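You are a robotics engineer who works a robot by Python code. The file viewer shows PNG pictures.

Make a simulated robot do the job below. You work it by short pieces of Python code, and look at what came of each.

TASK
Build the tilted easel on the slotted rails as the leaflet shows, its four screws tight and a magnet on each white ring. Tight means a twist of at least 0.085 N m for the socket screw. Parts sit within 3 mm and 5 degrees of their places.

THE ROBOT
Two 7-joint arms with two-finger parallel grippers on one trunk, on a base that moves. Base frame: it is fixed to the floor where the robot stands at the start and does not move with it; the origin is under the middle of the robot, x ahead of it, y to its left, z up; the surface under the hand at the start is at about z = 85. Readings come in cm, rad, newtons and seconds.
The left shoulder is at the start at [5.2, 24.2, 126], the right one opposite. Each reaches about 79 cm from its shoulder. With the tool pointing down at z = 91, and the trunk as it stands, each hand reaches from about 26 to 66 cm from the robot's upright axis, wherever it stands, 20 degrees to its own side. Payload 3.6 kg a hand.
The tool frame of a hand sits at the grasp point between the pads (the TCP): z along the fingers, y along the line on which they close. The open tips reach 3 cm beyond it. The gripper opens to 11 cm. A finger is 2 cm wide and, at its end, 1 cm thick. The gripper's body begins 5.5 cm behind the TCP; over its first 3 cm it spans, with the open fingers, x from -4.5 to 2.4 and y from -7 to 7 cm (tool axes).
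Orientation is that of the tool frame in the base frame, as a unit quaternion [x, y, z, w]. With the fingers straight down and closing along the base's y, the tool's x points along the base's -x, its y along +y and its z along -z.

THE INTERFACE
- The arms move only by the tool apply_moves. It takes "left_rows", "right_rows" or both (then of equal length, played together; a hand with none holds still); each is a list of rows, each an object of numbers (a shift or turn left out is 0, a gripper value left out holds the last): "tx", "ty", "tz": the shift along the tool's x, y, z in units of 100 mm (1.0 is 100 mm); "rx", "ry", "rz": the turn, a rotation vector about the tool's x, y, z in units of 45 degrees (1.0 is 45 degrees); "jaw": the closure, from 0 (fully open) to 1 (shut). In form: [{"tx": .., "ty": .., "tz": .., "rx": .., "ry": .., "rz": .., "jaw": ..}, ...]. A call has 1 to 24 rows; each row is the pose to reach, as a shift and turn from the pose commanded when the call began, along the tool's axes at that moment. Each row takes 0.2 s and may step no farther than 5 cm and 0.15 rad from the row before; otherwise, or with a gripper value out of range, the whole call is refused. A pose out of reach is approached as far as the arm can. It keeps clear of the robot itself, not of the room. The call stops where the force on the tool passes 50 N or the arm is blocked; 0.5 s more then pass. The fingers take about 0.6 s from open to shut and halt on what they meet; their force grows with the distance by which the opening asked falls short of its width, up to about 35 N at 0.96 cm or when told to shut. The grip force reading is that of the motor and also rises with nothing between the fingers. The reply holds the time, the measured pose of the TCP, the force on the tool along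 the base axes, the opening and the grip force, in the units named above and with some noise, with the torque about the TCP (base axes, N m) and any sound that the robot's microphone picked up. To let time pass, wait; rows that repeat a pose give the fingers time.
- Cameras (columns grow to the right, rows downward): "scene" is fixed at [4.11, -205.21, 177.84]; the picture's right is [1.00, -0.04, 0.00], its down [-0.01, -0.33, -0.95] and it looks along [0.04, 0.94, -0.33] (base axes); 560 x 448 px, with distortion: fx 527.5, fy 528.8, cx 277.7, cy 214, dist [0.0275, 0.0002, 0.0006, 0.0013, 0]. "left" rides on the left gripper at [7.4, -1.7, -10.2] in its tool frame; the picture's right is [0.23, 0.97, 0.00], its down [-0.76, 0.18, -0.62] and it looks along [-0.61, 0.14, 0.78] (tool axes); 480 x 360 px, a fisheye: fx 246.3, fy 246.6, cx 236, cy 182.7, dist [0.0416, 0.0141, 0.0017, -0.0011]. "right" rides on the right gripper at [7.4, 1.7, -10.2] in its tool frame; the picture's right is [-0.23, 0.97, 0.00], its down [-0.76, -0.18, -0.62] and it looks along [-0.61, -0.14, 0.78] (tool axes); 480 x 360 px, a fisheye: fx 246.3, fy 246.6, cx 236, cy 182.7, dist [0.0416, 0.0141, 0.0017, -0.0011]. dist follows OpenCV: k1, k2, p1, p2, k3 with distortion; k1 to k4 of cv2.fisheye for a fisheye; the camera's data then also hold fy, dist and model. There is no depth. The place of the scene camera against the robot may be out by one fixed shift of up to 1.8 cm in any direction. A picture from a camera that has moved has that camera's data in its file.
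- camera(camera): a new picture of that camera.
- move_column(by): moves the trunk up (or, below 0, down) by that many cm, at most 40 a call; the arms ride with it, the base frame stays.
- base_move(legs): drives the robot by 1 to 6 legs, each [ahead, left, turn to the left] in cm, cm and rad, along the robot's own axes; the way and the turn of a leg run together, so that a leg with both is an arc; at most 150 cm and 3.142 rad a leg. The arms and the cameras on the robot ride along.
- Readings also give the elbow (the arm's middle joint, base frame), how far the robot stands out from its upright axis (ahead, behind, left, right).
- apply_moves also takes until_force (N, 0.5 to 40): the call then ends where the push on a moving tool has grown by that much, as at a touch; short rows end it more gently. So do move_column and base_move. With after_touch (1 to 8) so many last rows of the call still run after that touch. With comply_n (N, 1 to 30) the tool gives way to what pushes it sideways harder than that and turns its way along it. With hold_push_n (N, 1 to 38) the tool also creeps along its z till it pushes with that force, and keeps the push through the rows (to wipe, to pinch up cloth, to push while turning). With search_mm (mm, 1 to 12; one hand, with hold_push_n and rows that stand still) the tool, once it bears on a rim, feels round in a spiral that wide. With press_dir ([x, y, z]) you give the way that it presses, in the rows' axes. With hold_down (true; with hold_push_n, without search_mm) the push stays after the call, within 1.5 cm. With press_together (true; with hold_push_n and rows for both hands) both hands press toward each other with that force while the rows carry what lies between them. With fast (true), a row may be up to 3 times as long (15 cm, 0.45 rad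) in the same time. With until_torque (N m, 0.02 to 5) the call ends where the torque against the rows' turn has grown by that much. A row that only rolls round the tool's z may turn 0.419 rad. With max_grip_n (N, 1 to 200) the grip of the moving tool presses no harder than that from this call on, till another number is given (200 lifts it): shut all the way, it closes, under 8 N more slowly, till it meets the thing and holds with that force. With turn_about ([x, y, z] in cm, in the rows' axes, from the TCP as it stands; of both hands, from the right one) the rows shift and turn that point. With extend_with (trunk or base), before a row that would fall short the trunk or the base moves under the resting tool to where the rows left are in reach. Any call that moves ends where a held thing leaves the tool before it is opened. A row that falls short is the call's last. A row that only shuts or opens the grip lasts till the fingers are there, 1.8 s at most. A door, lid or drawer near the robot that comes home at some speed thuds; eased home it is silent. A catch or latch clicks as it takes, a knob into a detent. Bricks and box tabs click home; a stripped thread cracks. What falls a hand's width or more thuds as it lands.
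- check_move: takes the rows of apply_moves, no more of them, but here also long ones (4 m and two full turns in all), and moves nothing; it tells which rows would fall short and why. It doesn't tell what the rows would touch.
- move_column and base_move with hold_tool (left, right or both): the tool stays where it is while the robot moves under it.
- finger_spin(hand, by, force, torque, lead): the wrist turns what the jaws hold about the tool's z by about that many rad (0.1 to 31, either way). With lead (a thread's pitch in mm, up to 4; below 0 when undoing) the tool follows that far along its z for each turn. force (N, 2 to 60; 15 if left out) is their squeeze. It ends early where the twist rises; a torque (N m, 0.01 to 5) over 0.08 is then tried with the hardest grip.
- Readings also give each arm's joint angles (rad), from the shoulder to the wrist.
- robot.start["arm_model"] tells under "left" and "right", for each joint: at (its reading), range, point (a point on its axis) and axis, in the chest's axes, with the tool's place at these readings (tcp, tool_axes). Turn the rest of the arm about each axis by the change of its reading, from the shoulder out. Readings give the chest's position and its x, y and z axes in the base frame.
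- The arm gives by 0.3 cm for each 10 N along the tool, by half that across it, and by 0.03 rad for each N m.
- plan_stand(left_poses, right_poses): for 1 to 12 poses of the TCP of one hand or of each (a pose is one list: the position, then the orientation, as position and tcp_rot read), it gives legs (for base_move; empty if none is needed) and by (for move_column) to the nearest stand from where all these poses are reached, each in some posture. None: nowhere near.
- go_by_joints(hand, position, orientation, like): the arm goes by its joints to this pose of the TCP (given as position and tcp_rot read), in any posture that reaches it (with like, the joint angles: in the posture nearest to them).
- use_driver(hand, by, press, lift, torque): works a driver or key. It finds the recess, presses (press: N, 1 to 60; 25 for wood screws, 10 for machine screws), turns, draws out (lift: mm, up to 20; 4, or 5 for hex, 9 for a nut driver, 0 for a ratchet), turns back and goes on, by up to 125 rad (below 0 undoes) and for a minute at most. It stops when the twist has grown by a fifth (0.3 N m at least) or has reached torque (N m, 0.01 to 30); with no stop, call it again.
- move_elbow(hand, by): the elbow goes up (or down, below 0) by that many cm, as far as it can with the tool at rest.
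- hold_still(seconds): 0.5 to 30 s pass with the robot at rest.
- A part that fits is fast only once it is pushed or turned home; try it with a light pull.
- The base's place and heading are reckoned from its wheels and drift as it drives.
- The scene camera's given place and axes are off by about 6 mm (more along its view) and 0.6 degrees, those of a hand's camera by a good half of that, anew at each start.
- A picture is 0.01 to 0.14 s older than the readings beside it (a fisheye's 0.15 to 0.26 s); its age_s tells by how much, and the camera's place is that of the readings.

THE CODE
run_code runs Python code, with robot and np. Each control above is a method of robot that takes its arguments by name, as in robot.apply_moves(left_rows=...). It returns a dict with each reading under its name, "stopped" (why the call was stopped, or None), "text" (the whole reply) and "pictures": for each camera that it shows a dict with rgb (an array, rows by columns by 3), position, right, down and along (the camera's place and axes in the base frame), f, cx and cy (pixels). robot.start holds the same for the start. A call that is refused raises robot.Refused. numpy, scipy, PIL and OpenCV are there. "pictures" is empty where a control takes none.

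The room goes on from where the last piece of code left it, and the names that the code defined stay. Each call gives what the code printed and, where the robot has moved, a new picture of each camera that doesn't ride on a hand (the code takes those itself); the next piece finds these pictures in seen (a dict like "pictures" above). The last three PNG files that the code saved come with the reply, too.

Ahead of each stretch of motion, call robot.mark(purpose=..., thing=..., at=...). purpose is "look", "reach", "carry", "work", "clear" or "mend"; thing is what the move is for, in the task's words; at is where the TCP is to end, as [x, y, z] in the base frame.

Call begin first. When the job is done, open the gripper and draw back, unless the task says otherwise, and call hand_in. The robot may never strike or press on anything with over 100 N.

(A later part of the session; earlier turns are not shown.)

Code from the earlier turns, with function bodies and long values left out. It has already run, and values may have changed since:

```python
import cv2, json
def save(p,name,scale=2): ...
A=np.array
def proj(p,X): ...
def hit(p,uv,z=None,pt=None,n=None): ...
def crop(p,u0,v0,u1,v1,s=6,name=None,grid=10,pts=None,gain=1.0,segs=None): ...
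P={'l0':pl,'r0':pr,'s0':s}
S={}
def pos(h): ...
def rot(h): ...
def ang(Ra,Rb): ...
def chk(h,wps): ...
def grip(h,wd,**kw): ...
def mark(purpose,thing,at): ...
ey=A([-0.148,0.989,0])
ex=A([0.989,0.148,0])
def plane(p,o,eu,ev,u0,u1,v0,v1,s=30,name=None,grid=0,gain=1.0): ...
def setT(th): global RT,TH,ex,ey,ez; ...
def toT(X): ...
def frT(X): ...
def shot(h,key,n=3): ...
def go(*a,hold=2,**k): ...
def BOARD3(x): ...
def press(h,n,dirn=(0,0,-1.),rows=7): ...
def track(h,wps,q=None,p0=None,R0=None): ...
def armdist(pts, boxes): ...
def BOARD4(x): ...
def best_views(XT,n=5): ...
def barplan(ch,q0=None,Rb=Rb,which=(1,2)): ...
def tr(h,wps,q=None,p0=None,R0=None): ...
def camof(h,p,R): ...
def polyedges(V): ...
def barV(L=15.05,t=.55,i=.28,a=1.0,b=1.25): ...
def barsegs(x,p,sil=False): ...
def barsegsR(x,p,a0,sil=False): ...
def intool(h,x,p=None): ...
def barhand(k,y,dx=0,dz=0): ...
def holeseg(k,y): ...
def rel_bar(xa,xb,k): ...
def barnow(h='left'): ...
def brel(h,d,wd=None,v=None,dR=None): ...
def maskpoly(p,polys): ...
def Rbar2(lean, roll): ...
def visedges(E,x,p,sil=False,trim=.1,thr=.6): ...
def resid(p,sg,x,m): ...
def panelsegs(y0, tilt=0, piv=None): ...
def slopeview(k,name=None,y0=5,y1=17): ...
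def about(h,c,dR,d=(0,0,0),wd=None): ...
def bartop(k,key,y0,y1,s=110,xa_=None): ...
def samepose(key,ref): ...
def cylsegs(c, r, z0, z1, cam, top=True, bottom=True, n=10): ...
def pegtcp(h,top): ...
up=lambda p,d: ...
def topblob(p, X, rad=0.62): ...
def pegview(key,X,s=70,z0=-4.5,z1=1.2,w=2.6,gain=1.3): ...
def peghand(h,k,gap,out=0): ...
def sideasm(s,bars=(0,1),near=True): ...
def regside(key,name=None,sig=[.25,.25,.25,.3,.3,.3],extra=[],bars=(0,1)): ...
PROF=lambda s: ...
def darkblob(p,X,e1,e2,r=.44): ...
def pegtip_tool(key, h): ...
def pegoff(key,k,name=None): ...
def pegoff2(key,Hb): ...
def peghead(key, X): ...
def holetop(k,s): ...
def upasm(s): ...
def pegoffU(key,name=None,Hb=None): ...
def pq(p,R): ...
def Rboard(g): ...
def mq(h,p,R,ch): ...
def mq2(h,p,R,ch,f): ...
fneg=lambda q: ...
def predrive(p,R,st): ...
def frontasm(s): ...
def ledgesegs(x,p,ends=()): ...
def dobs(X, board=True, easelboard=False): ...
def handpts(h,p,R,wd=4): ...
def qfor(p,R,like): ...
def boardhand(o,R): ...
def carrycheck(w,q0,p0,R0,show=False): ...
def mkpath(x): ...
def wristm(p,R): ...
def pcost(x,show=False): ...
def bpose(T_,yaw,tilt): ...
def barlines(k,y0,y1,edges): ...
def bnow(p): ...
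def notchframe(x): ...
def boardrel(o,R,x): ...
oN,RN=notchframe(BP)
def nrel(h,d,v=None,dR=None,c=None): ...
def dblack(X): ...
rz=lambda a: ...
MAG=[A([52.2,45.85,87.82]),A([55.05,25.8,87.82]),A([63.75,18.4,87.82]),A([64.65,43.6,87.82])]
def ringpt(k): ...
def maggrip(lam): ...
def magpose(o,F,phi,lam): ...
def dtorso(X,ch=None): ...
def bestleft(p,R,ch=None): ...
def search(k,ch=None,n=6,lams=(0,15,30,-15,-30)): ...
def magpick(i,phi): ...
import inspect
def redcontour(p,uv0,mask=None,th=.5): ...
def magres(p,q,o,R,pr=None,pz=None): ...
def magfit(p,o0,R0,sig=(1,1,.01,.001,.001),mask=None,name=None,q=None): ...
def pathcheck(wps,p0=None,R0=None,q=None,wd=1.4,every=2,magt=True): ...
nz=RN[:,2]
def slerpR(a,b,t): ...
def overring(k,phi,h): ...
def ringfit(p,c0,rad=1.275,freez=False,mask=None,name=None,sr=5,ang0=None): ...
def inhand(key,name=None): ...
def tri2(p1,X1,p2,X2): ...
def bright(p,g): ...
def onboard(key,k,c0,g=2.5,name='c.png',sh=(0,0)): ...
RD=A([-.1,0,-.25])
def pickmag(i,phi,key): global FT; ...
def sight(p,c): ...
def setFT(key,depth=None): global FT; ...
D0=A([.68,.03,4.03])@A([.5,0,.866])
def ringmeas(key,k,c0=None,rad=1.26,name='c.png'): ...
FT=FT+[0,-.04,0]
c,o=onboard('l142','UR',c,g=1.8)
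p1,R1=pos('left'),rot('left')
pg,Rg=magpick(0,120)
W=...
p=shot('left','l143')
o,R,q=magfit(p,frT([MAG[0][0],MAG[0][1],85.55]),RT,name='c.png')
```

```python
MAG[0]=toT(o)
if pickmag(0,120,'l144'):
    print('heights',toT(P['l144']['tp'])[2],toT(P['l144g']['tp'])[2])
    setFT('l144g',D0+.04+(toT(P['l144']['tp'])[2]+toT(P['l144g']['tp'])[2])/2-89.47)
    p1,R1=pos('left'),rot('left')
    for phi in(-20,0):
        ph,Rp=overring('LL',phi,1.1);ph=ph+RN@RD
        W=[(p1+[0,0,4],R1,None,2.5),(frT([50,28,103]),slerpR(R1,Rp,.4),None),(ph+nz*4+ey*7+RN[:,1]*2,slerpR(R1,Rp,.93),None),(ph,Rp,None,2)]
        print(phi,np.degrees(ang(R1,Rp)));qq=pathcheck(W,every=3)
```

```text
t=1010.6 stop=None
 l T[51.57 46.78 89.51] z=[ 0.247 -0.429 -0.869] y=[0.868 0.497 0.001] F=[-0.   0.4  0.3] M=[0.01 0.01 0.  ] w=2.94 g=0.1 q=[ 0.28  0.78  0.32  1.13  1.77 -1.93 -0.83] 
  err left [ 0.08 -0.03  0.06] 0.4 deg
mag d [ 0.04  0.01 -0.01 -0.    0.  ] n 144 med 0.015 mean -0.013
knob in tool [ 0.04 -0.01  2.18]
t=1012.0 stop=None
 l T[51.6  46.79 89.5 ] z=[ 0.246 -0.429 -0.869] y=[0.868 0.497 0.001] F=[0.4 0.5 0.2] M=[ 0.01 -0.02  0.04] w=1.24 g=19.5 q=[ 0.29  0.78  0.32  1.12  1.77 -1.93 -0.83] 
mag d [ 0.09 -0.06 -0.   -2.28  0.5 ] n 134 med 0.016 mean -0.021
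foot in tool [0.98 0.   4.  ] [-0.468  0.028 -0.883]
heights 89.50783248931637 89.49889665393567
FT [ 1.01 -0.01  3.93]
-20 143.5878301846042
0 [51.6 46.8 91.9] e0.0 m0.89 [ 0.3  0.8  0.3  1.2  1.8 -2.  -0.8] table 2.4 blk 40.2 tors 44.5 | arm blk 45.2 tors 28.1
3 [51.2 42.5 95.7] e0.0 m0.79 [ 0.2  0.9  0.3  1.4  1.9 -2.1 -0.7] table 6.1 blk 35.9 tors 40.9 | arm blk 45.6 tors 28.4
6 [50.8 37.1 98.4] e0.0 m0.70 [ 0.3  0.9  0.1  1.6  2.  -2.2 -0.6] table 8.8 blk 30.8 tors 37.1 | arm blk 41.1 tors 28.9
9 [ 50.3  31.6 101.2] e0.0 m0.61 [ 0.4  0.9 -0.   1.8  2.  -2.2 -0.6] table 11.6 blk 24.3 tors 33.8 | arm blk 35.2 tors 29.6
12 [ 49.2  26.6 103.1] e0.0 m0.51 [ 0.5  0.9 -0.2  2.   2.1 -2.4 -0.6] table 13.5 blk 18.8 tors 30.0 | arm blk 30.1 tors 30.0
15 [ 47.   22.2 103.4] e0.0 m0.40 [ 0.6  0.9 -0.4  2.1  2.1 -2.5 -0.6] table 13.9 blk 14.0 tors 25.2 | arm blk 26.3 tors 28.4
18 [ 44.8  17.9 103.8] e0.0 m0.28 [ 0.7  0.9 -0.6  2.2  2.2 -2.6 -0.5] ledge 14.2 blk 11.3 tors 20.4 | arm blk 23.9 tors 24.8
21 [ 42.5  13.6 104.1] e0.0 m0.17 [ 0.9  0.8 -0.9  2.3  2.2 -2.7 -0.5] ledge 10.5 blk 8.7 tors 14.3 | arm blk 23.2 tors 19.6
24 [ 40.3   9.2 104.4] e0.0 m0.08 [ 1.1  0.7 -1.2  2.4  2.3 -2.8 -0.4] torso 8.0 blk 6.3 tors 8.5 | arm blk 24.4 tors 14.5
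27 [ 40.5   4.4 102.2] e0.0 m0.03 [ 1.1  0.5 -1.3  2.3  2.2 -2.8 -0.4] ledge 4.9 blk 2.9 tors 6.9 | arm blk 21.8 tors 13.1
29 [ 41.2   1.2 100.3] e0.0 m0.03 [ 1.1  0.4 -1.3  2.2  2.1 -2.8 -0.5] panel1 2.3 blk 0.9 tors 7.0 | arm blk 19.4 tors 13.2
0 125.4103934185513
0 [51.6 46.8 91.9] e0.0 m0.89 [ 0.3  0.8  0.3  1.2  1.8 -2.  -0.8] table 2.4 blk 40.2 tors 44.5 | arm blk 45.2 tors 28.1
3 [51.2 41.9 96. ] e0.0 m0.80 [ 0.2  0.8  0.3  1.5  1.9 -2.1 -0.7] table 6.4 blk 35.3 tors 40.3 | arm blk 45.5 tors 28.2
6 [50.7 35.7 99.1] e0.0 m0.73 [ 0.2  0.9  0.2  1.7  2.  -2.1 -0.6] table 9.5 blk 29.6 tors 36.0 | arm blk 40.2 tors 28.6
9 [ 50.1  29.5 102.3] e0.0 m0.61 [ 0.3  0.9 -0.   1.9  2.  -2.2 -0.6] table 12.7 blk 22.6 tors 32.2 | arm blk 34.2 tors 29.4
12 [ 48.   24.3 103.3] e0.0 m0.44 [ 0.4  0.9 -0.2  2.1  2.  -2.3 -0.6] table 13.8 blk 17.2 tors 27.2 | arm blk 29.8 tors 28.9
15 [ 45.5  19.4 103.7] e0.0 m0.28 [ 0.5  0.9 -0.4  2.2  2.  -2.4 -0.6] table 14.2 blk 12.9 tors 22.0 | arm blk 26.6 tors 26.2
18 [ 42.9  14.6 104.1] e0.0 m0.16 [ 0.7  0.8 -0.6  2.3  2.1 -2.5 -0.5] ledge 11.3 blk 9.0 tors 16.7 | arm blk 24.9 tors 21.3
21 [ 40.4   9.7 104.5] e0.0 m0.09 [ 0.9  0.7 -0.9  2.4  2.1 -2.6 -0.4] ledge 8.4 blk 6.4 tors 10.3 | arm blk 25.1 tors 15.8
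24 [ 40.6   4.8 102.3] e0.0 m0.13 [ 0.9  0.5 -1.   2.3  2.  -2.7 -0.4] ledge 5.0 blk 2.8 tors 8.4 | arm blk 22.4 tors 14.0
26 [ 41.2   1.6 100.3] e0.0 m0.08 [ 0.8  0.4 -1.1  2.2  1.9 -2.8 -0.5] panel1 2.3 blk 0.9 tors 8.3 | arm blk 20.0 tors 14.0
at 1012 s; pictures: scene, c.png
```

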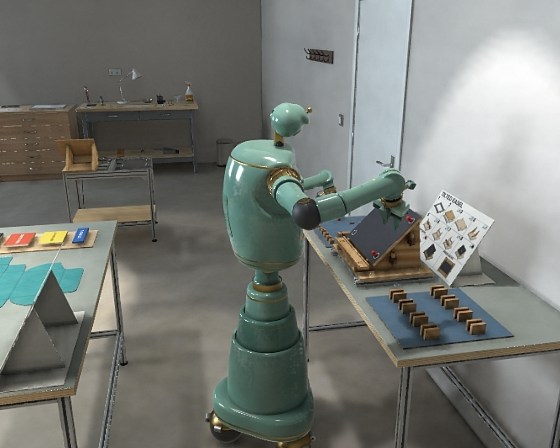

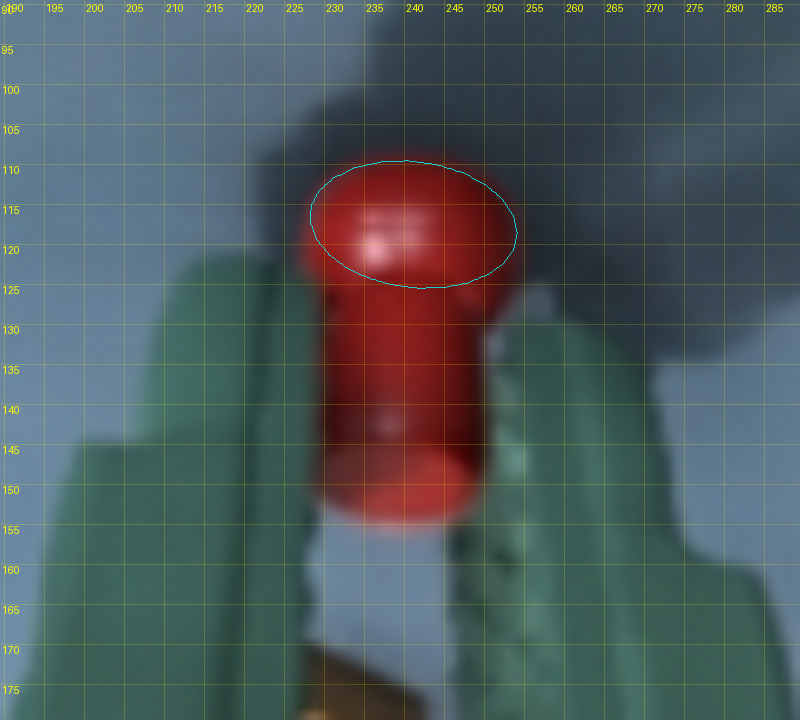

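```python
def planLL(phi):
    ph,Rp=overring('LL',phi,1.1);ph=ph+RN@RD
    return ph,Rp,[(p1+[0,0,4],R1,None,2.5),(frT([50,28,103]),slerpR(R1,Rp,.4),None),(ph+nz*2.8+ey*7+RN[:,1]*2,slerpR(R1,Rp,.93),None),(ph,Rp,None,2)]
for phi in(-15,0,15,30,50,70):
    ph,Rp,W=planLL(phi);print('phi',phi,np.degrees(ang(R1,Rp)));chk('left',W+[(ph-nz*1.3,Rp,None),(ph+nz*2.2,Rp,None)]);tr('left',W+[(ph-nz*1.3,Rp,None)])
    X=handpts('left',ph-nz*1.1,Rp,2.9);print('   ',dobs(X,board=False),dtorso(X),dblack(X),bestleft(ph-nz*1.1,Rp))
```

```text
phi -15 139.02065637690305
left 14 rows: every row is in reach
   maxerr 0.00 minmargin 0.03 end q [ 0.97  0.4  -1.22  2.13  2.02 -2.83 -0.58] elbow [ 36.  27. 109.] wrist [ 37.  -1. 117.]
    (np.float64(1.8919524984476634), 'panel1') 8.264614919828222 0.6419706425331222 (np.float64(0.372737017591644), array([ 1.188,  0.445, -1.431,  2.141,  1.855, -2.442, -0.745]))
phi 0 125.4103934185513
left 13 rows: every row is in reach
   maxerr 0.00 minmargin 0.08 end q [ 0.78  0.4  -1.    2.19  1.86 -2.78 -0.58] elbow [ 33.  27. 105.] wrist [ 37.   2. 118.]
    (np.float64(1.8919524984476483), 'panel1') 9.193763120657827 0.641970642533112 (np.float64(0.3149002332632622), array([ 1.011,  0.502, -1.236,  2.198,  1.739, -2.402, -0.688]))
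phi 15 111.99167397737504
left 13 rows: every row is in reach
   maxerr 0.00 minmargin 0.08 end q [ 0.62  0.4  -0.83  2.25  1.64 -2.6  -0.66] elbow [ 30.  28. 103.] wrist [ 37.   4. 117.]
    (np.float64(1.8919524984476597), 'panel1') 9.89831226003753 0.6419706425331229 (np.float64(0.2543792794633215), array([ 0.671,  0.439, -0.882,  2.259,  1.637, -2.537, -0.648]))
phi 30 98.86124142268689
left 12 rows: every row is in reach
   maxerr 0.00 minmargin 0.04 end q [ 0.48  0.41 -0.7   2.31  1.43 -2.39 -0.71] elbow [ 26.  29. 101.] wrist [ 36.   7. 117.]
    (np.float64(1.6853264899288005), 'ledge') 10.10241881515424 0.641970642533112 (np.float64(0.1950531785810905), array([ 0.382,  0.28 , -0.583,  2.318,  1.448, -2.557, -0.739]))
phi 50 82.07106216696145
left 12 rows: left hand would fall short: row 7, 8 (row 7: joint 4 at its end (1 is at the shoulder); short by 0.9 cm and 0.035 rad; another posture of the arm reaches the last pose; with extend_with the robot looks for a place from which the rows are in reach)
   maxerr 1.29 minmargin 0.03 end q [ 0.33  0.45 -0.6   2.38  1.18 -2.05 -0.71] elbow [ 22.  31. 100.] wrist [ 35.  10. 115.]
    (np.float64(1.381296007198574), 'ledge') 9.043100009185903 0.6419706425331211 (np.float64(0.12489218288933346), array([ 0.186,  0.215, -0.423,  2.388,  1.162, -2.245, -0.857]))
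phi 70 66.70212555219187
left 12 rows: left hand would fall short: row 7, 8, 9, 10, 11, 12 (row 7: joint 4 at its end (1 is at the shoulder); short by 3.2 cm and 0.087 rad; the last pose is in reach with the trunk moved by 5.0 cm; with extend_with the robot looks for a place from which the rows are in reach)
   maxerr 2.59 minmargin 0.03 end q [ 0.18  0.51 -0.56  2.43  0.92 -1.7  -0.62] elbow [18. 33. 99.] wrist [ 32.  12. 113.]
    (np.float64(1.2187434933526513), 'ledge') 7.37455730362007 0.6419706425331193 (np.float64(0.07433853762202114), array([ 0.046,  0.273, -0.39 ,  2.439,  0.93 , -1.848, -0.808]))
at 1012 s; pictures: scene
```

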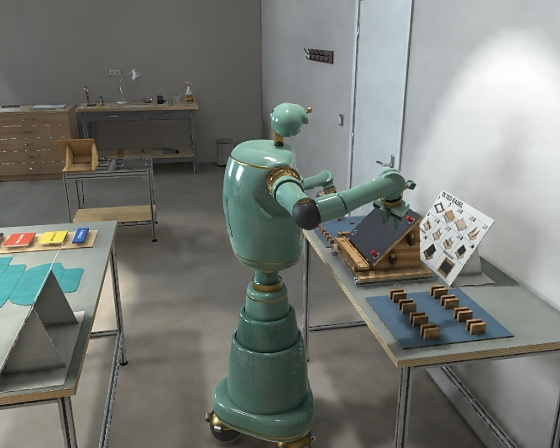

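```python
ph,Rp,W=planLL(10)
mark('carry','magnet',ph-nz*1.1)
go(left=W,v=4.3,hold=3)
p=shot('left','l145',n=4);save(p,'c2.png')
c,f=ringmeas('l145','LL')
```

```text
t=1017.5 stop=None
 l T[ 41.06   1.84 100.36] z=[ 0.27  -0.088 -0.959] y=[ 0.114 -0.986  0.123] F=[-0.  -1.4  0.5] M=[ 0.    0.01 -0.01] w=1.24 g=19.0 q=[ 0.87  0.51 -1.08  2.29  1.73 -2.47 -0.56] 
  err left [-0.15  0.09  0.06] 0.5 deg
ring d [ 0.18 -0.39  0.02] r 1.260 n 54 med 0.007
ring vs model [ 0.08 -0.39 -0.23] foot-ring [-0.28  0.36  1.22] foot seen on face [ 0.2  -1.16 -0.  ]
at 1018 s; pictures: scene, c2.png, c.png
```

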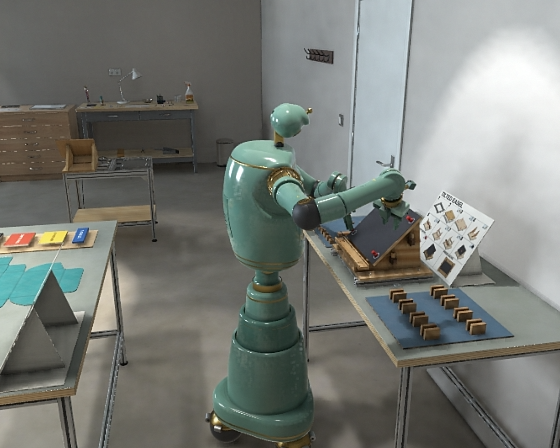

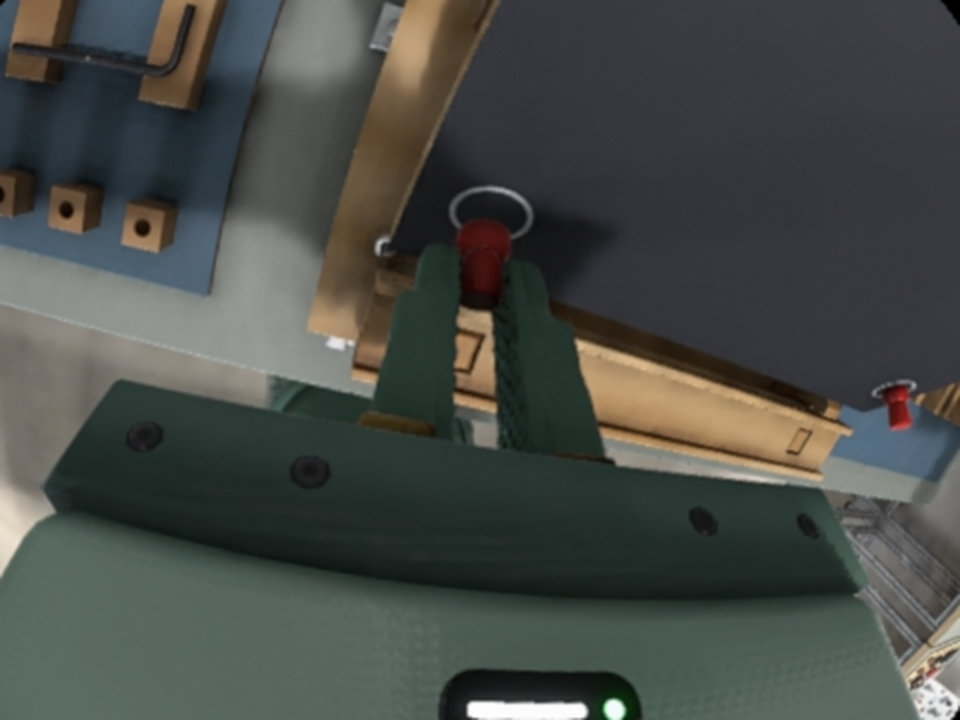

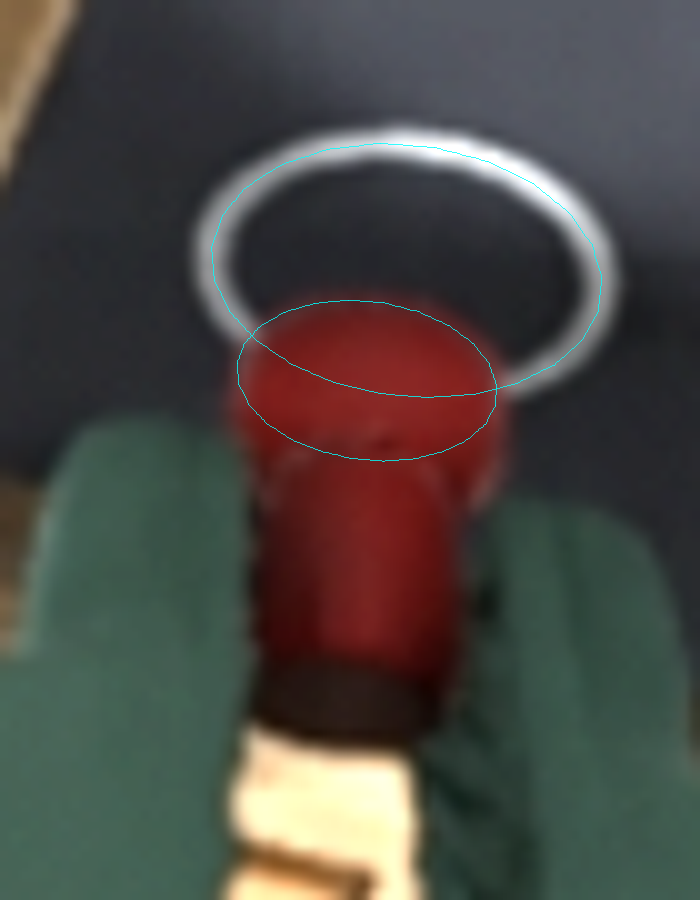

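```python
go(left=[nrel('left',[.31,-.33,-.85])],v=.7,hold=3,until_force=4)
shot('left','l146',n=4);c,f=ringmeas('l146','LL',c)
```

```text
t=1018.9 stop=stopped in row 4 (left hand): the force on the tool changed by as much as was asked; the commanded pose now lies on the row's line, as far along as the tool got
 l T[41.54  1.56 99.35] z=[ 0.268 -0.088 -0.959] y=[ 0.115 -0.986  0.122] F=[-0.6  0.   0.3] M=[-0.01  0.03 -0.01] w=1.24 g=18.9 q=[ 0.82  0.49 -1.05  2.25  1.67 -2.46 -0.62] stopped in row 4 (left hand): the force on the tool changed by as much as was asked; the commanded pose now lies on the row's line, as far along as the tool got
  err left [ 0.12  0.03 -0.18] 0.1 deg
ring d [ 0.14 -0.05 -0.05] r 1.260 n 54 med 0.007
ring vs model [ 0.22 -0.45 -0.28] foot-ring [-0.15  0.03  0.22] foot seen on face [-0.07 -0.24  0.  ]
at 1019 s; pictures: scene, c.png
```

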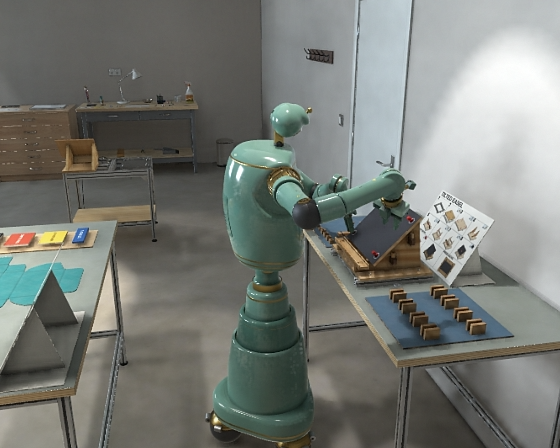

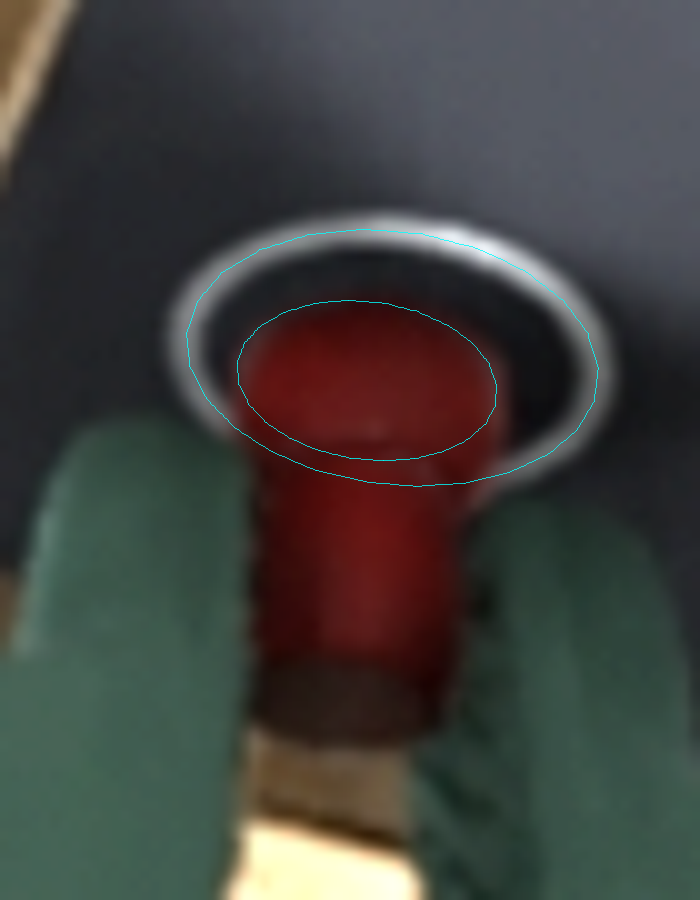

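```python
FT=FT+[0,.04,0]
go(left=[nrel('left',[.11,.03,-.36])],v=.13,hold=3,until_force=5,ease=False)
p=shot('left','l147',n=5);c,f=ringmeas('l147','LL',c,name=None)
plane(p,c,RN[:,0],RN[:,1],-2.5,2.5,-2.5,2.5,160,'c2.png',grid=.5,gain=2.2)
print(np.round(A(S['left_wrist_force'])@RN,1),np.round(A(S['left_mean force'])@RN,1))
```

```text
t=1020.5 stop=stopped in row 6 (left hand): the force on the tool changed by as much as was asked; the commanded pose now lies on the row's line, as far along as the tool got
 l T[41.69  1.47 99.41] z=[ 0.268 -0.088 -0.959] y=[ 0.112 -0.986  0.122] F=[-1.9  0.   2.4] M=[-0.02  0.03  0.  ] w=1.24 g=18.6 q=[ 0.82  0.48 -1.05  2.25  1.67 -2.46 -0.62] stopped in row 6 (left hand): the force on the tool changed by as much as was asked; the commanded pose now lies on the row's line, as far along as the tool got
  err left [-0.12  0.02  0.29] 0.1 deg
ring d [-0.05  0.07 -0.  ] r 1.260 n 51 med 0.005
ring vs model [ 0.17 -0.38 -0.29] foot-ring [0.03 0.12 0.15] foot seen on face [ 0.09 -0.07 -0.  ]
[0.  0.3 3.1] [-0.2  0.   4.6]
at 1020 s; pictures: scene, c2.png
```

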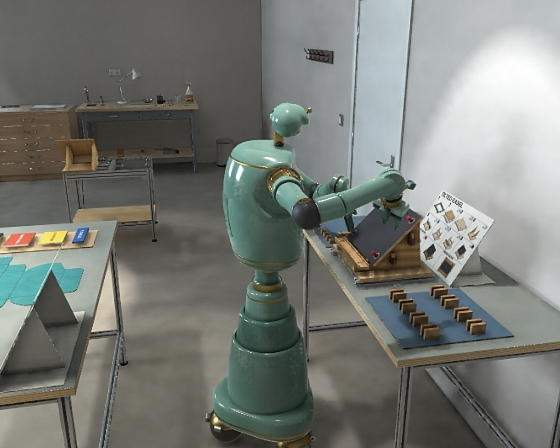

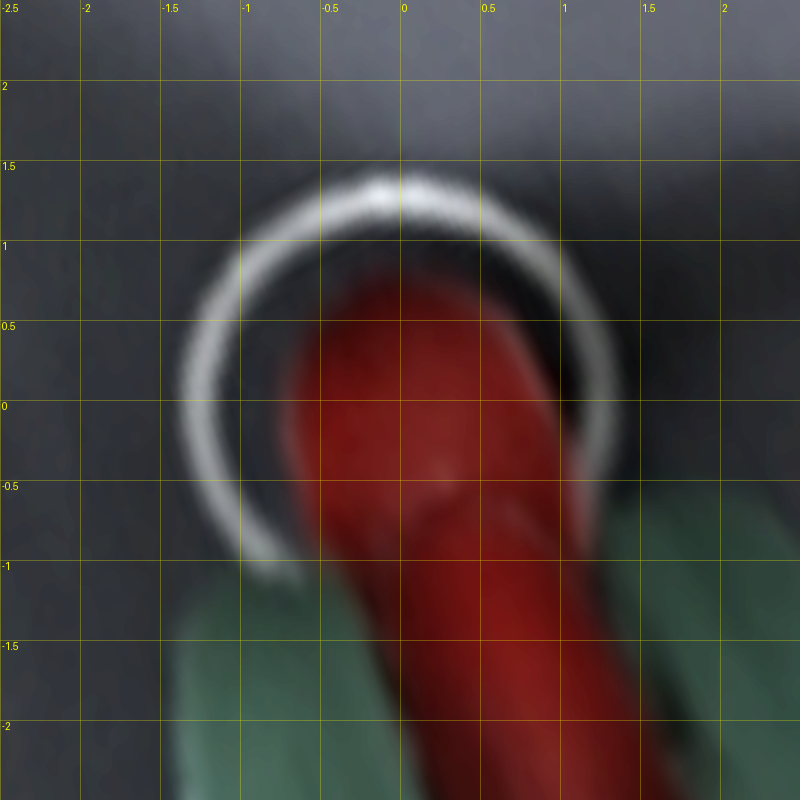

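```python
mark('clear','magnet',pos('left')+nz*3)
grip('left',2.9)
shot('left','l148',n=6);c,o=onboard('l148','LL',c,g=2.0)
plane(P['l148'],c,RN[:,0],RN[:,1],-2.5,2.5,-2.5,2.5,160,'c2.png',grid=.5,gain=2.2)
pr=shot('right','r148',n=6);crop(pr,75,10,125,55,18,'c3.png',grid=0,gain=1.3)
p1,R1=pos('left'),rot('left')
o1,_,_=magfit(P['l143'],frT([MAG[1][0],MAG[1][1],85.55]),RT);print(toT(o1))
pg,Rg=magpick(1,75)
W=[(p1+nz*2.6,R1,None,2),(p1+nz*3+ey*8+ex*4,slerpR(R1,Rg,.3),None),(pg+[0,0,7]-ey*3-ex*2,slerpR(R1,Rg,.92),None),(pg+[0,0,3.2],Rg,None,2.5)]
print(np.degrees(ang(R1,Rg)));qq=pathcheck(W,every=2,wd=2.9,magt=False);chk('left',W+[(pg,Rg,None)])
X=handpts('left',pg,Rg,2.9);print(np.round(toT(X).min(0),1),np.round(toT(X[-20:-12]),1))
```

```text
t=1021.0 stop=None
 l T[41.73  1.47 99.43] z=[ 0.267 -0.088 -0.96 ] y=[ 0.113 -0.986  0.122] F=[-0.2 -0.2 -0.3] M=[-0.02  0.01  0.01] w=2.92 g=0.1 q=[ 0.82  0.48 -1.05  2.24  1.66 -2.46 -0.62] 
ring d [-0.04  0.08  0.11] r 1.260 n 56 med 0.007
ring vs model [ 0.13 -0.3  -0.18] foot-ring [0.06 0.08 0.03] foot seen on face [ 0.08  0.05 -0.  ]
mag d [ 0.09 -0.23  0.   -0.   -0.  ] n 304 med 1.067 mean 1.275
magnet-ring [ 0.09 -0.23  0.  ]
mag d [-0.18 -0.38 -0.   -0.    0.  ] n 63 med 0.037 mean -0.022
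[54.875 25.423 85.548]
78.18700062283645
0 [ 40.3   1.5 100.8] e0.0 m0.21 [ 0.9  0.5 -1.1  2.3  1.8 -2.5 -0.5] ledge 3.5 blk 2.7 tors 7.8 | arm blk 21.3 tors 13.1
2 [ 41.4   4.8 101.4] e0.0 m0.21 [ 0.9  0.6 -1.   2.3  1.8 -2.4 -0.5] panel1 3.8 blk 2.2 tors 11.5 | arm blk 21.3 tors 16.3
4 [ 43.2   8.7 101.5] e0.0 m0.26 [ 0.8  0.7 -0.8  2.3  1.9 -2.3 -0.6] panel1 5.9 blk 2.4 tors 16.3 | arm blk 20.4 tors 20.9
6 [ 45.4  12.2 100.6] e0.0 m0.37 [ 0.7  0.8 -0.7  2.1  1.9 -2.2 -0.7] bar0 7.3 blk 4.8 tors 21.2 | arm blk 19.8 tors 25.3
8 [47.7 15.6 99.4] e0.0 m0.52 [ 0.7  0.8 -0.6  2.   2.  -2.1 -0.7] bar0 9.2 blk 7.7 tors 25.0 | arm blk 20.6 tors 28.1
10 [50.  19.  98.2] e0.0 m0.69 [ 0.6  0.9 -0.5  1.8  2.  -2.1 -0.8] table 9.2 blk 11.6 tors 28.9 | arm blk 23.0 tors 29.4
12 [52.3 22.3 97. ] e0.0 m0.76 [ 0.6  0.9 -0.5  1.6  2.1 -2.1 -0.8] table 8.1 blk 15.7 tors 32.8 | arm blk 26.7 tors 29.6
14 [54.4 25.4 94.5] e0.0 m0.75 [ 0.7  0.8 -0.5  1.4  2.1 -2.  -0.9] table 5.8 blk 19.8 tors 36.5 | arm blk 30.3 tors 29.2
15 [55.3 26.9 92.6] e0.0 m0.77 [ 0.7  0.8 -0.4  1.3  2.1 -2.  -0.9] table 4.0 blk 21.9 tors 38.5 | arm blk 32.1 tors 28.9
left 8 rows: every row is in reach
[49.7 23.9 86.4] [[54.4 38.5 97.7]
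 [53.9 36.6 94.3]
 [58.7 37.4 97.7]
 [58.2 35.4 94.3]
 [55.4 42.3 95.5]
 [54.9 40.4 92. ]
 [59.7 41.1 95.5]
 [59.2 39.2 92. ]]
at 1021 s; pictures: scene, c.png, c2.png, c3.png
```

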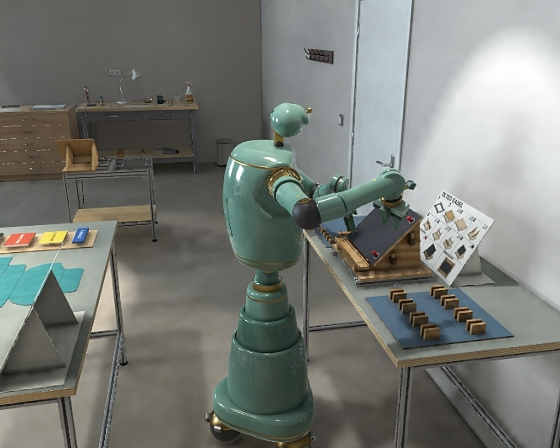

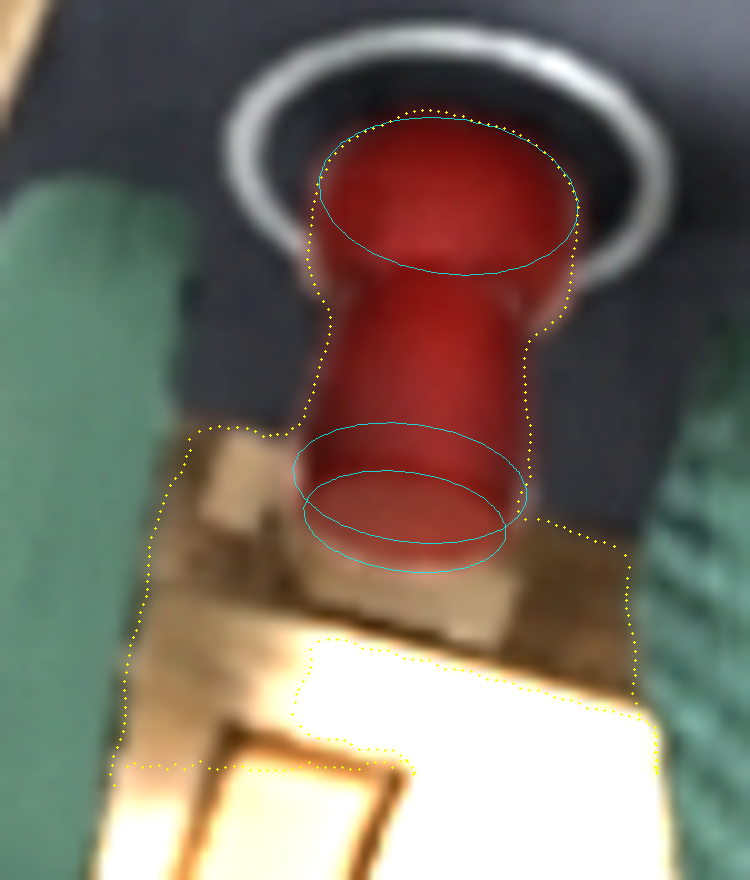

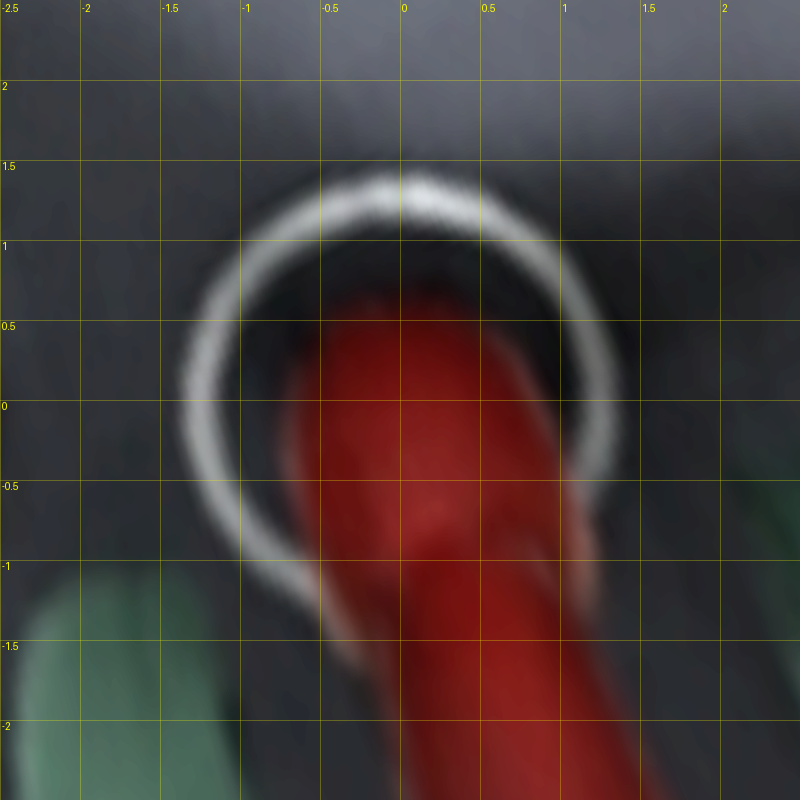

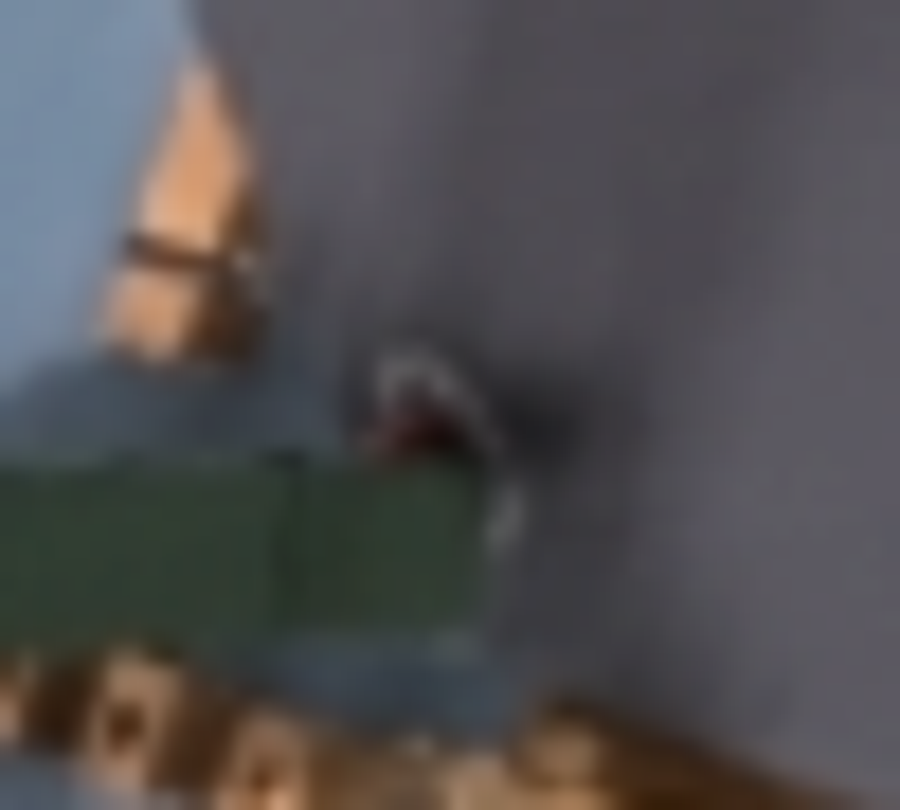

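```python
p=P['l148'];pb=bright(p,2.0);q=redcontour(pb,proj(p,c+nz*1.2));q=q[(q[:,1]<141)&(q[:,0]>222)]
o,R,_=magfit(pb,c,RN,sig=(.5,.5,.002,.001,.001),q=q,name='c.png');print(np.round((o-c)@RN,2),sight(p,c))
# the same partial fit on the first magnet, whose place is known from two views
p=P['l134'];c1,_=ringmeas('l134','LR',name=None);pb=bright(p,2.5);q=redcontour(pb,proj(p,c1+nz*1.2));q=q[q[:,1]<141]
o,R,_=magfit(pb,c1,RN,sig=(.5,.5,.002,.001,.001),q=q);print(np.round((o-c1)@RN,2),sight(p,c1))
```

```text
mag d [ 0.08 -0.22  0.   -0.   -0.  ] n 88 med 0.028 mean 0.017
[ 0.08 -0.22  0.  ] (array([-0.299,  0.954]), np.float64(37.20292852347521))
ring d [ 0.2  -0.13  0.01] r 1.260 n 55 med 0.012
ring vs model [ 0.1  -0.13 -0.24] foot-ring [-0.34  0.28 -0.1 ] foot seen on face [-0.45  0.35 -0.  ]
mag d [-0.02  0.01  0.    0.   -0.  ] n 80 med 0.024 mean 0.019
[-0.02  0.01  0.  ] (array([-0.842,  0.54 ]), np.float64(35.68982480335358))
at 1021 s; pictures: c.png
```

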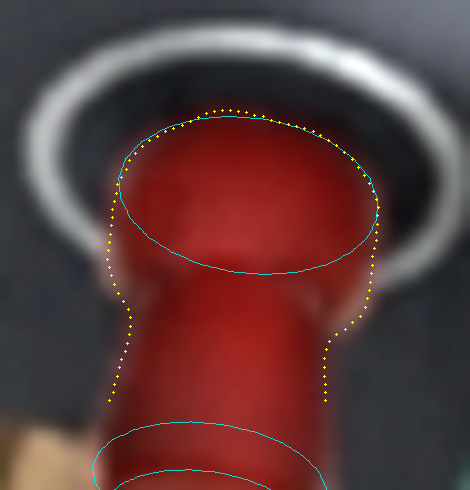

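```python
def anyview(key,k,uv=None,g=1.0,name=None,sr=2.5):
    p=P[key];im=p['rgb'].astype(float);m=(cv2.dilate(((im[...,0]>1.35*im[...,1]+5)&(im[...,0]>1.35*im[...,2]+5)).astype(np.uint8),np.ones((3,3),np.uint8))>0).astype(np.uint8)
    c0=ringpt(k)+RN@RD;c,r=ringfit(p,c0,rad=1.25,freez=False,mask=m,sr=sr+1)
    pb=bright(p,g);q=redcontour(pb,proj(p,c+nz*1.2));o,R,_=magfit(pb,c,RN,sig=(.5,.5,.002,.001,.001),q=q,name=name)
    s,e=sight(p,c);l=A([-s[1],s[0]]);d=((o-c)@RN)[:2];print(key,k,'sight',s,'el %.0f dist %.0f'%(e,np.linalg.norm(p['position']-c)),'lat %.2f toward cam %.2f'%(d@l,d@s));return l,d@l,s,d@s
L=[anyview('l137','LR',name='c.png'),anyview('l142','LR',name='c2.png'),anyview('l139','LR'),anyview('l148','LR',name='c3.png'),anyview('l145','LR'),anyview('r148','LR'),anyview('l134','LR',g=2.5)]
M=A([x[0] for x in L]);b=A([x[1] for x in L]);x=np.linalg.lstsq(M,b,rcond=None)[0];print('centre',x,'res',M@x-b,'along-sight bias',[round(y[3]-y[2]@x,2) for y in L])
```

```text
ring d [-0.11  0.12  0.  ] r 1.222 n 52 med 0.008
mag d [ 0.04 -0.17  0.   -0.   -0.  ] n 130 med 0.091 mean 0.253
l137 LR sight [-0.542  0.841] el 24 dist 25 lat 0.06 toward cam -0.16
ring d [ 0.15 -0.12 -0.  ] r 1.237 n 46 med 0.012
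mag d [ 0.08 -0.18 -0.    0.   -0.  ] n 95 med 0.061 mean -0.129
l142 LR sight [-0.526  0.851] el 21 dist 25 lat 0.03 toward cam -0.19
ring d [ 0.26 -0.23  0.  ] r 1.234 n 43 med 0.007
mag d [ 0.07 -0.18 -0.    0.   -0.  ] n 95 med 0.062 mean -0.134
l139 LR sight [-0.521  0.854] el 21 dist 25 lat 0.03 toward cam -0.19
ring d [ 0.61 -0.25 -0.  ] r 1.221 n 47 med 0.015
mag d [-0.01  0.07 -0.   -0.    0.  ] n 72 med 0.028 mean -0.077
l148 LR sight [-0.934  0.356] el 16 dist 33 lat -0.06 toward cam 0.03
ring d [ 0.47 -0.3  -0.  ] r 1.240 n 50 med 0.015
mag d [ 0.1  0.  -0.  -0.   0. ] n 70 med 0.026 mean -0.056
l145 LR sight [-0.933  0.359] el 18 dist 34 lat -0.04 toward cam -0.09
ring d [-0.01 -0.01 -0.  ] r 1.231 n 40 med 0.009
mag d [-0.34 -0.11 -0.   -0.    0.  ] n 54 med 0.051 mean -0.032
r148 LR sight [0.72  0.694] el 35 dist 42 lat 0.16 toward cam -0.32
ring d [ 0.21 -0.14 -0.  ] r 1.262 n 53 med 0.011
mag d [-0.04  0.02 -0.   -0.   -0.  ] n 143 med 0.029 mean 0.008
l134 LR sight [-0.842  0.54 ] el 36 dist 15 lat 0.00 toward cam 0.04
centre [-0.115  0.097] res [-0.016  0.019  0.015  0.012 -0.01  -0.008 -0.02 ] along-sight bias [np.float64(-0.31), np.float64(-0.33), np.float64(-0.34), np.float64(-0.11), np.float64(-0.24), np.float64(-0.3), np.float64(-0.11)]
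at 1021 s; pictures: c.png, c2.png, c3.png
```

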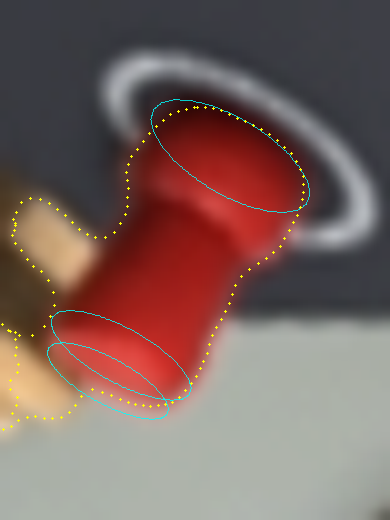

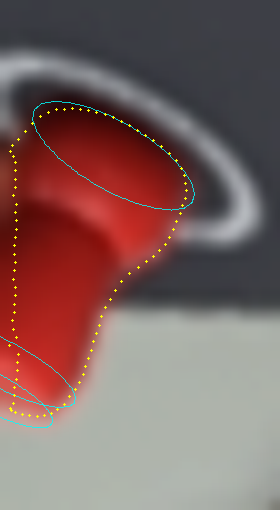

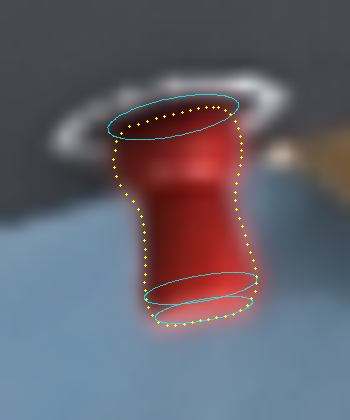

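```python
MAG[1]=toT(o1);pg,Rg=magpick(1,75)
W=[(p1+nz*3.0,R1,None,2),(p1+nz*3.6+ey*8+ex*3,slerpR(R1,Rg,.3),None),(pg+[0,0,7]-ey*3-ex*2,slerpR(R1,Rg,.92),None),(pg+[0,0,3.2],Rg,None,2.5)]
chk('left',W)
mark('reach','magnet',pg)
go(left=W,v=4.0,hold=3)
p=shot('left','l149');save(p,'c2.png')
o,R,q=magfit(p,frT([MAG[1][0],MAG[1][1],85.55]),RT,name='c.png');print(toT(o))
pr=shot('right','r149',n=8);anyview('r149','LL',name='c3.png')
```

```text
left 8 rows: every row is in reach
t=1024.7 stop=None
 l T[55.12 26.43 92.47] z=[-0.129 -0.487 -0.864] y=[ 0.966 -0.259  0.002] F=[ 0.6 -0.3 -0.5] M=[ 0.    0.   -0.04] w=2.92 g=0.1 q=[ 0.71  0.84 -0.57  1.27  2.12 -1.93 -0.96] 
  err left [-0.04 -0.05 -0.18] 0.3 deg
mag d [-0.15  0.16 -0.   -0.    0.  ] n 215 med 0.057 mean 0.545
[54.721 25.579 85.549]
ring d [-0.09 -0.06  0.  ] r 1.212 n 34 med 0.019
mag d [ 0.03 -0.09 -0.    0.    0.  ] n 37 med 0.074 mean -0.133
r149 LL sight [0.904 0.427] el 23 dist 61 lat -0.10 toward cam -0.02
at 1025 s; pictures: scene, c2.png, c.png, c3.png
```

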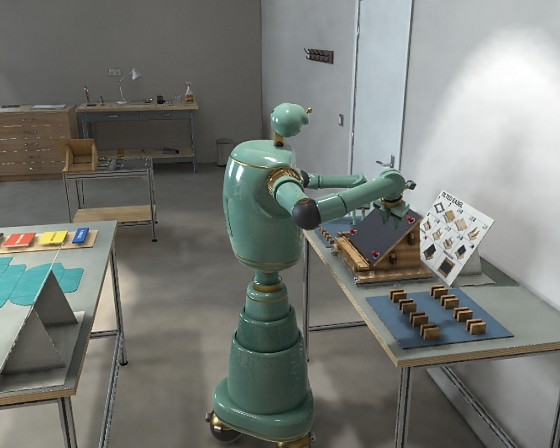

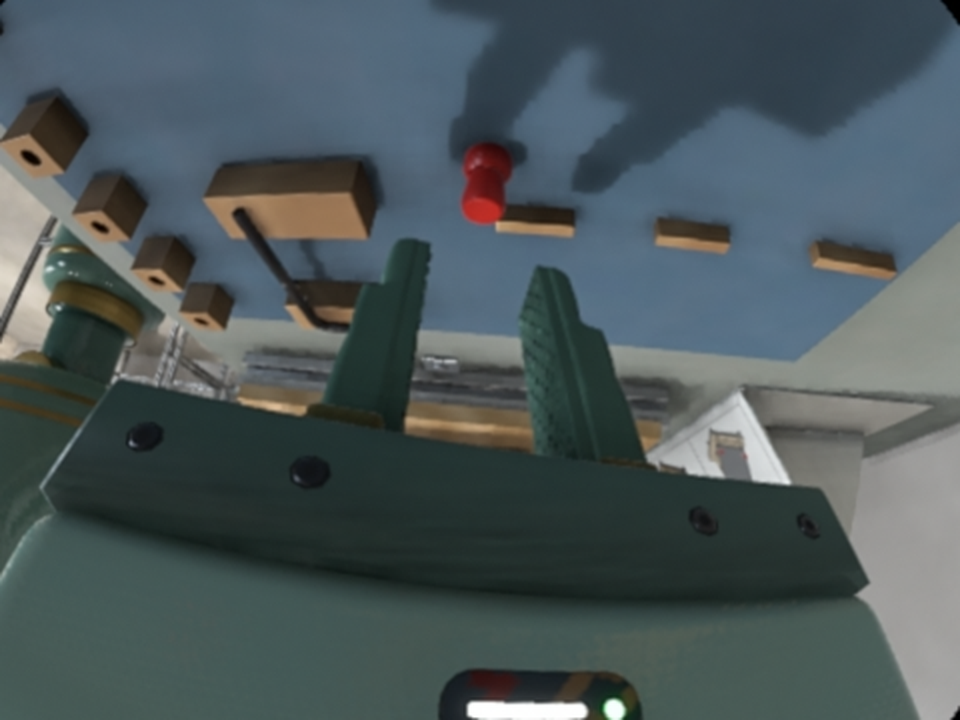

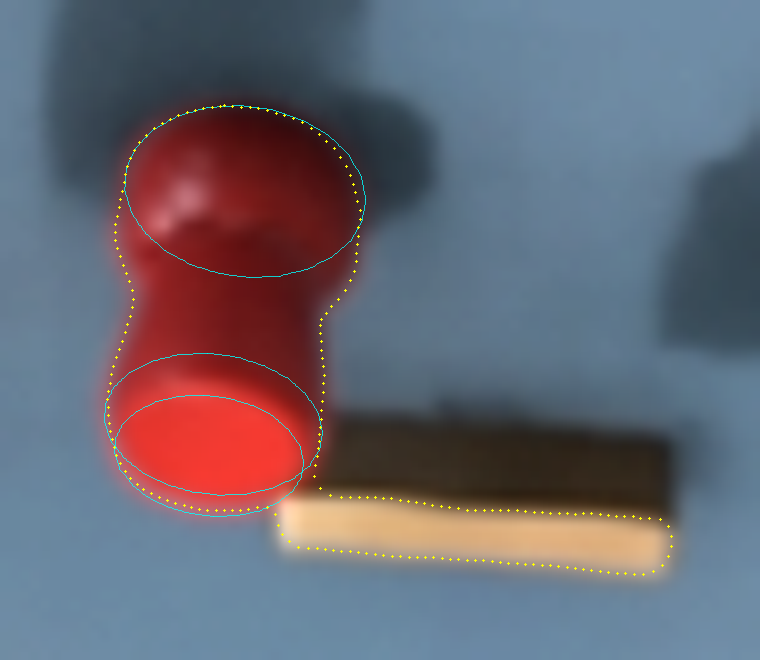

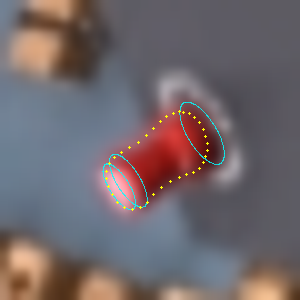

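```python
src=inspect.getsource(redcontour).replace("m=(red>25).astype(np.uint8)","m=((red>25)&(sub[...,0]>1.5*sub[...,1])).astype(np.uint8)")
exec(src)
o,R,q=magfit(P['l149'],o,RT);MAG[1]=toT(o)
print('strip',np.round(toT(hit(P['l149'],[[252,103],[286,105]],z=85.55))-MAG[1],1))
if pickmag(1,75,'l150'):
    print('heights',toT(P['l150']['tp'])[2],toT(P['l150g']['tp'])[2])
    setFT('l150g',D0-.03+(toT(P['l150']['tp'])[2]+toT(P['l150g']['tp'])[2])/2-89.47)
    p1,R1=pos('left'),rot('left')
    ph,Rp=overring('UL',40,1.1);ph=ph+RN@A([.1,-.2,-.25])
    W=[(p1+[0,0,4],R1,None,2.5),(frT([53.5,17,110]),slerpR(R1,Rp,.5),None),(ph+nz*3.5+ey*5,slerpR(R1,Rp,.95),None),(ph,Rp,None,2)]
    print(np.degrees(ang(R1,Rp)));qq=pathcheck(W,every=2);chk('left',W)
```

```text
mag d [-0.  0. -0. -0.  0.] n 128 med 0.027 mean -0.006
strip [[ 0.5 -2.3  0. ]
 [ 3.  -2.3  0. ]]
t=1026.7 stop=None
 l T[55.12 26.58 89.39] z=[-0.128 -0.479 -0.869] y=[ 0.965 -0.261  0.001] F=[-0.2 -0.7  0. ] M=[ 0.   -0.05  0.02] w=2.92 g=0.1 q=[ 0.69  0.8  -0.56  1.2   2.05 -1.89 -1.05] 
  err left [ 0.12 -0.06 -0.06] 0.3 deg
mag d [ 0.03 -0.02 -0.01 -0.    0.  ] n 143 med 0.027 mean -0.043
knob in tool [-0.05 -0.09  2.1 ]
t=1028.1 stop=None
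 l T[55.11 26.6  89.42] z=[-0.128 -0.479 -0.868] y=[ 0.966 -0.26   0.001] F=[0.8 0.7 0.2] M=[-0.01 -0.02 -0.01] w=1.24 g=18.6 q=[ 0.69  0.8  -0.56  1.2   2.05 -1.89 -1.05] 
mag d [ 0.07 -0.09 -0.01 -4.48  1.86] n 135 med 0.025 mean -0.042
foot in tool [0.91 0.01 3.95] [-0.421  0.012 -0.907]
heights 89.39334579419214 89.4192420070749
FT [ 1.   -0.01  3.74]
56.71277838736441
0 [55.1 26.6 91.8] e0.0 m0.76 [ 0.7  0.8 -0.6  1.3  2.1 -1.9 -1. ] table 2.3 blk 21.7 tors 38.5 | arm blk 31.8 tors 29.5
2 [54.8 24.6 96.8] e0.0 m0.73 [ 0.7  0.9 -0.6  1.5  2.1 -1.9 -0.9] table 7.3 blk 18.6 tors 35.8 | arm blk 29.5 tors 30.4
4 [ 54.3  21.7 101.8] e0.0 m0.73 [ 0.8  0.9 -0.6  1.7  2.1 -2.  -0.8] table 12.3 blk 15.2 tors 33.4 | arm blk 27.1 tors 31.1
6 [ 53.8  18.8 106.9] e0.0 m0.71 [ 0.9  0.9 -0.6  1.8  2.1 -2.  -0.7] bar1 13.0 blk 12.0 tors 31.1 | arm blk 26.3 tors 31.5
8 [ 53.2  15.3 110.9] e0.0 m0.59 [ 1.   0.9 -0.6  1.9  2.1 -2.1 -0.6] bar1 11.4 blk 8.7 tors 28.1 | arm blk 26.1 tors 30.8
10 [ 52.6  10.9 113.4] e0.0 m0.49 [ 1.1  0.8 -0.7  2.   2.1 -2.1 -0.6] panel1 9.1 blk 5.7 tors 23.6 | arm blk 25.7 tors 28.4
12 [ 52.1   6.6 115.6] e0.0 m0.44 [ 1.2  0.7 -0.8  2.1  2.  -2.2 -0.6] panel1 7.5 blk 4.5 tors 19.8 | arm blk 26.2 tors 25.1
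14 [ 53.6   3.4 114. ] e0.0 m0.51 [ 1.1  0.6 -0.8  2.   1.9 -2.2 -0.6] panel1 3.8 blk 1.8 tors 19.9 | arm blk 23.2 tors 25.4
15 [ 54.4   1.8 113.3] e0.0 m0.55 [ 1.1  0.5 -0.8  2.   1.8 -2.2 -0.6] panel1 2.0 blk 0.7 tors 20.1 | arm blk 21.9 tors 25.5
left 9 rows: every row is in reach
at 1028 s; pictures: scene, c.png
```

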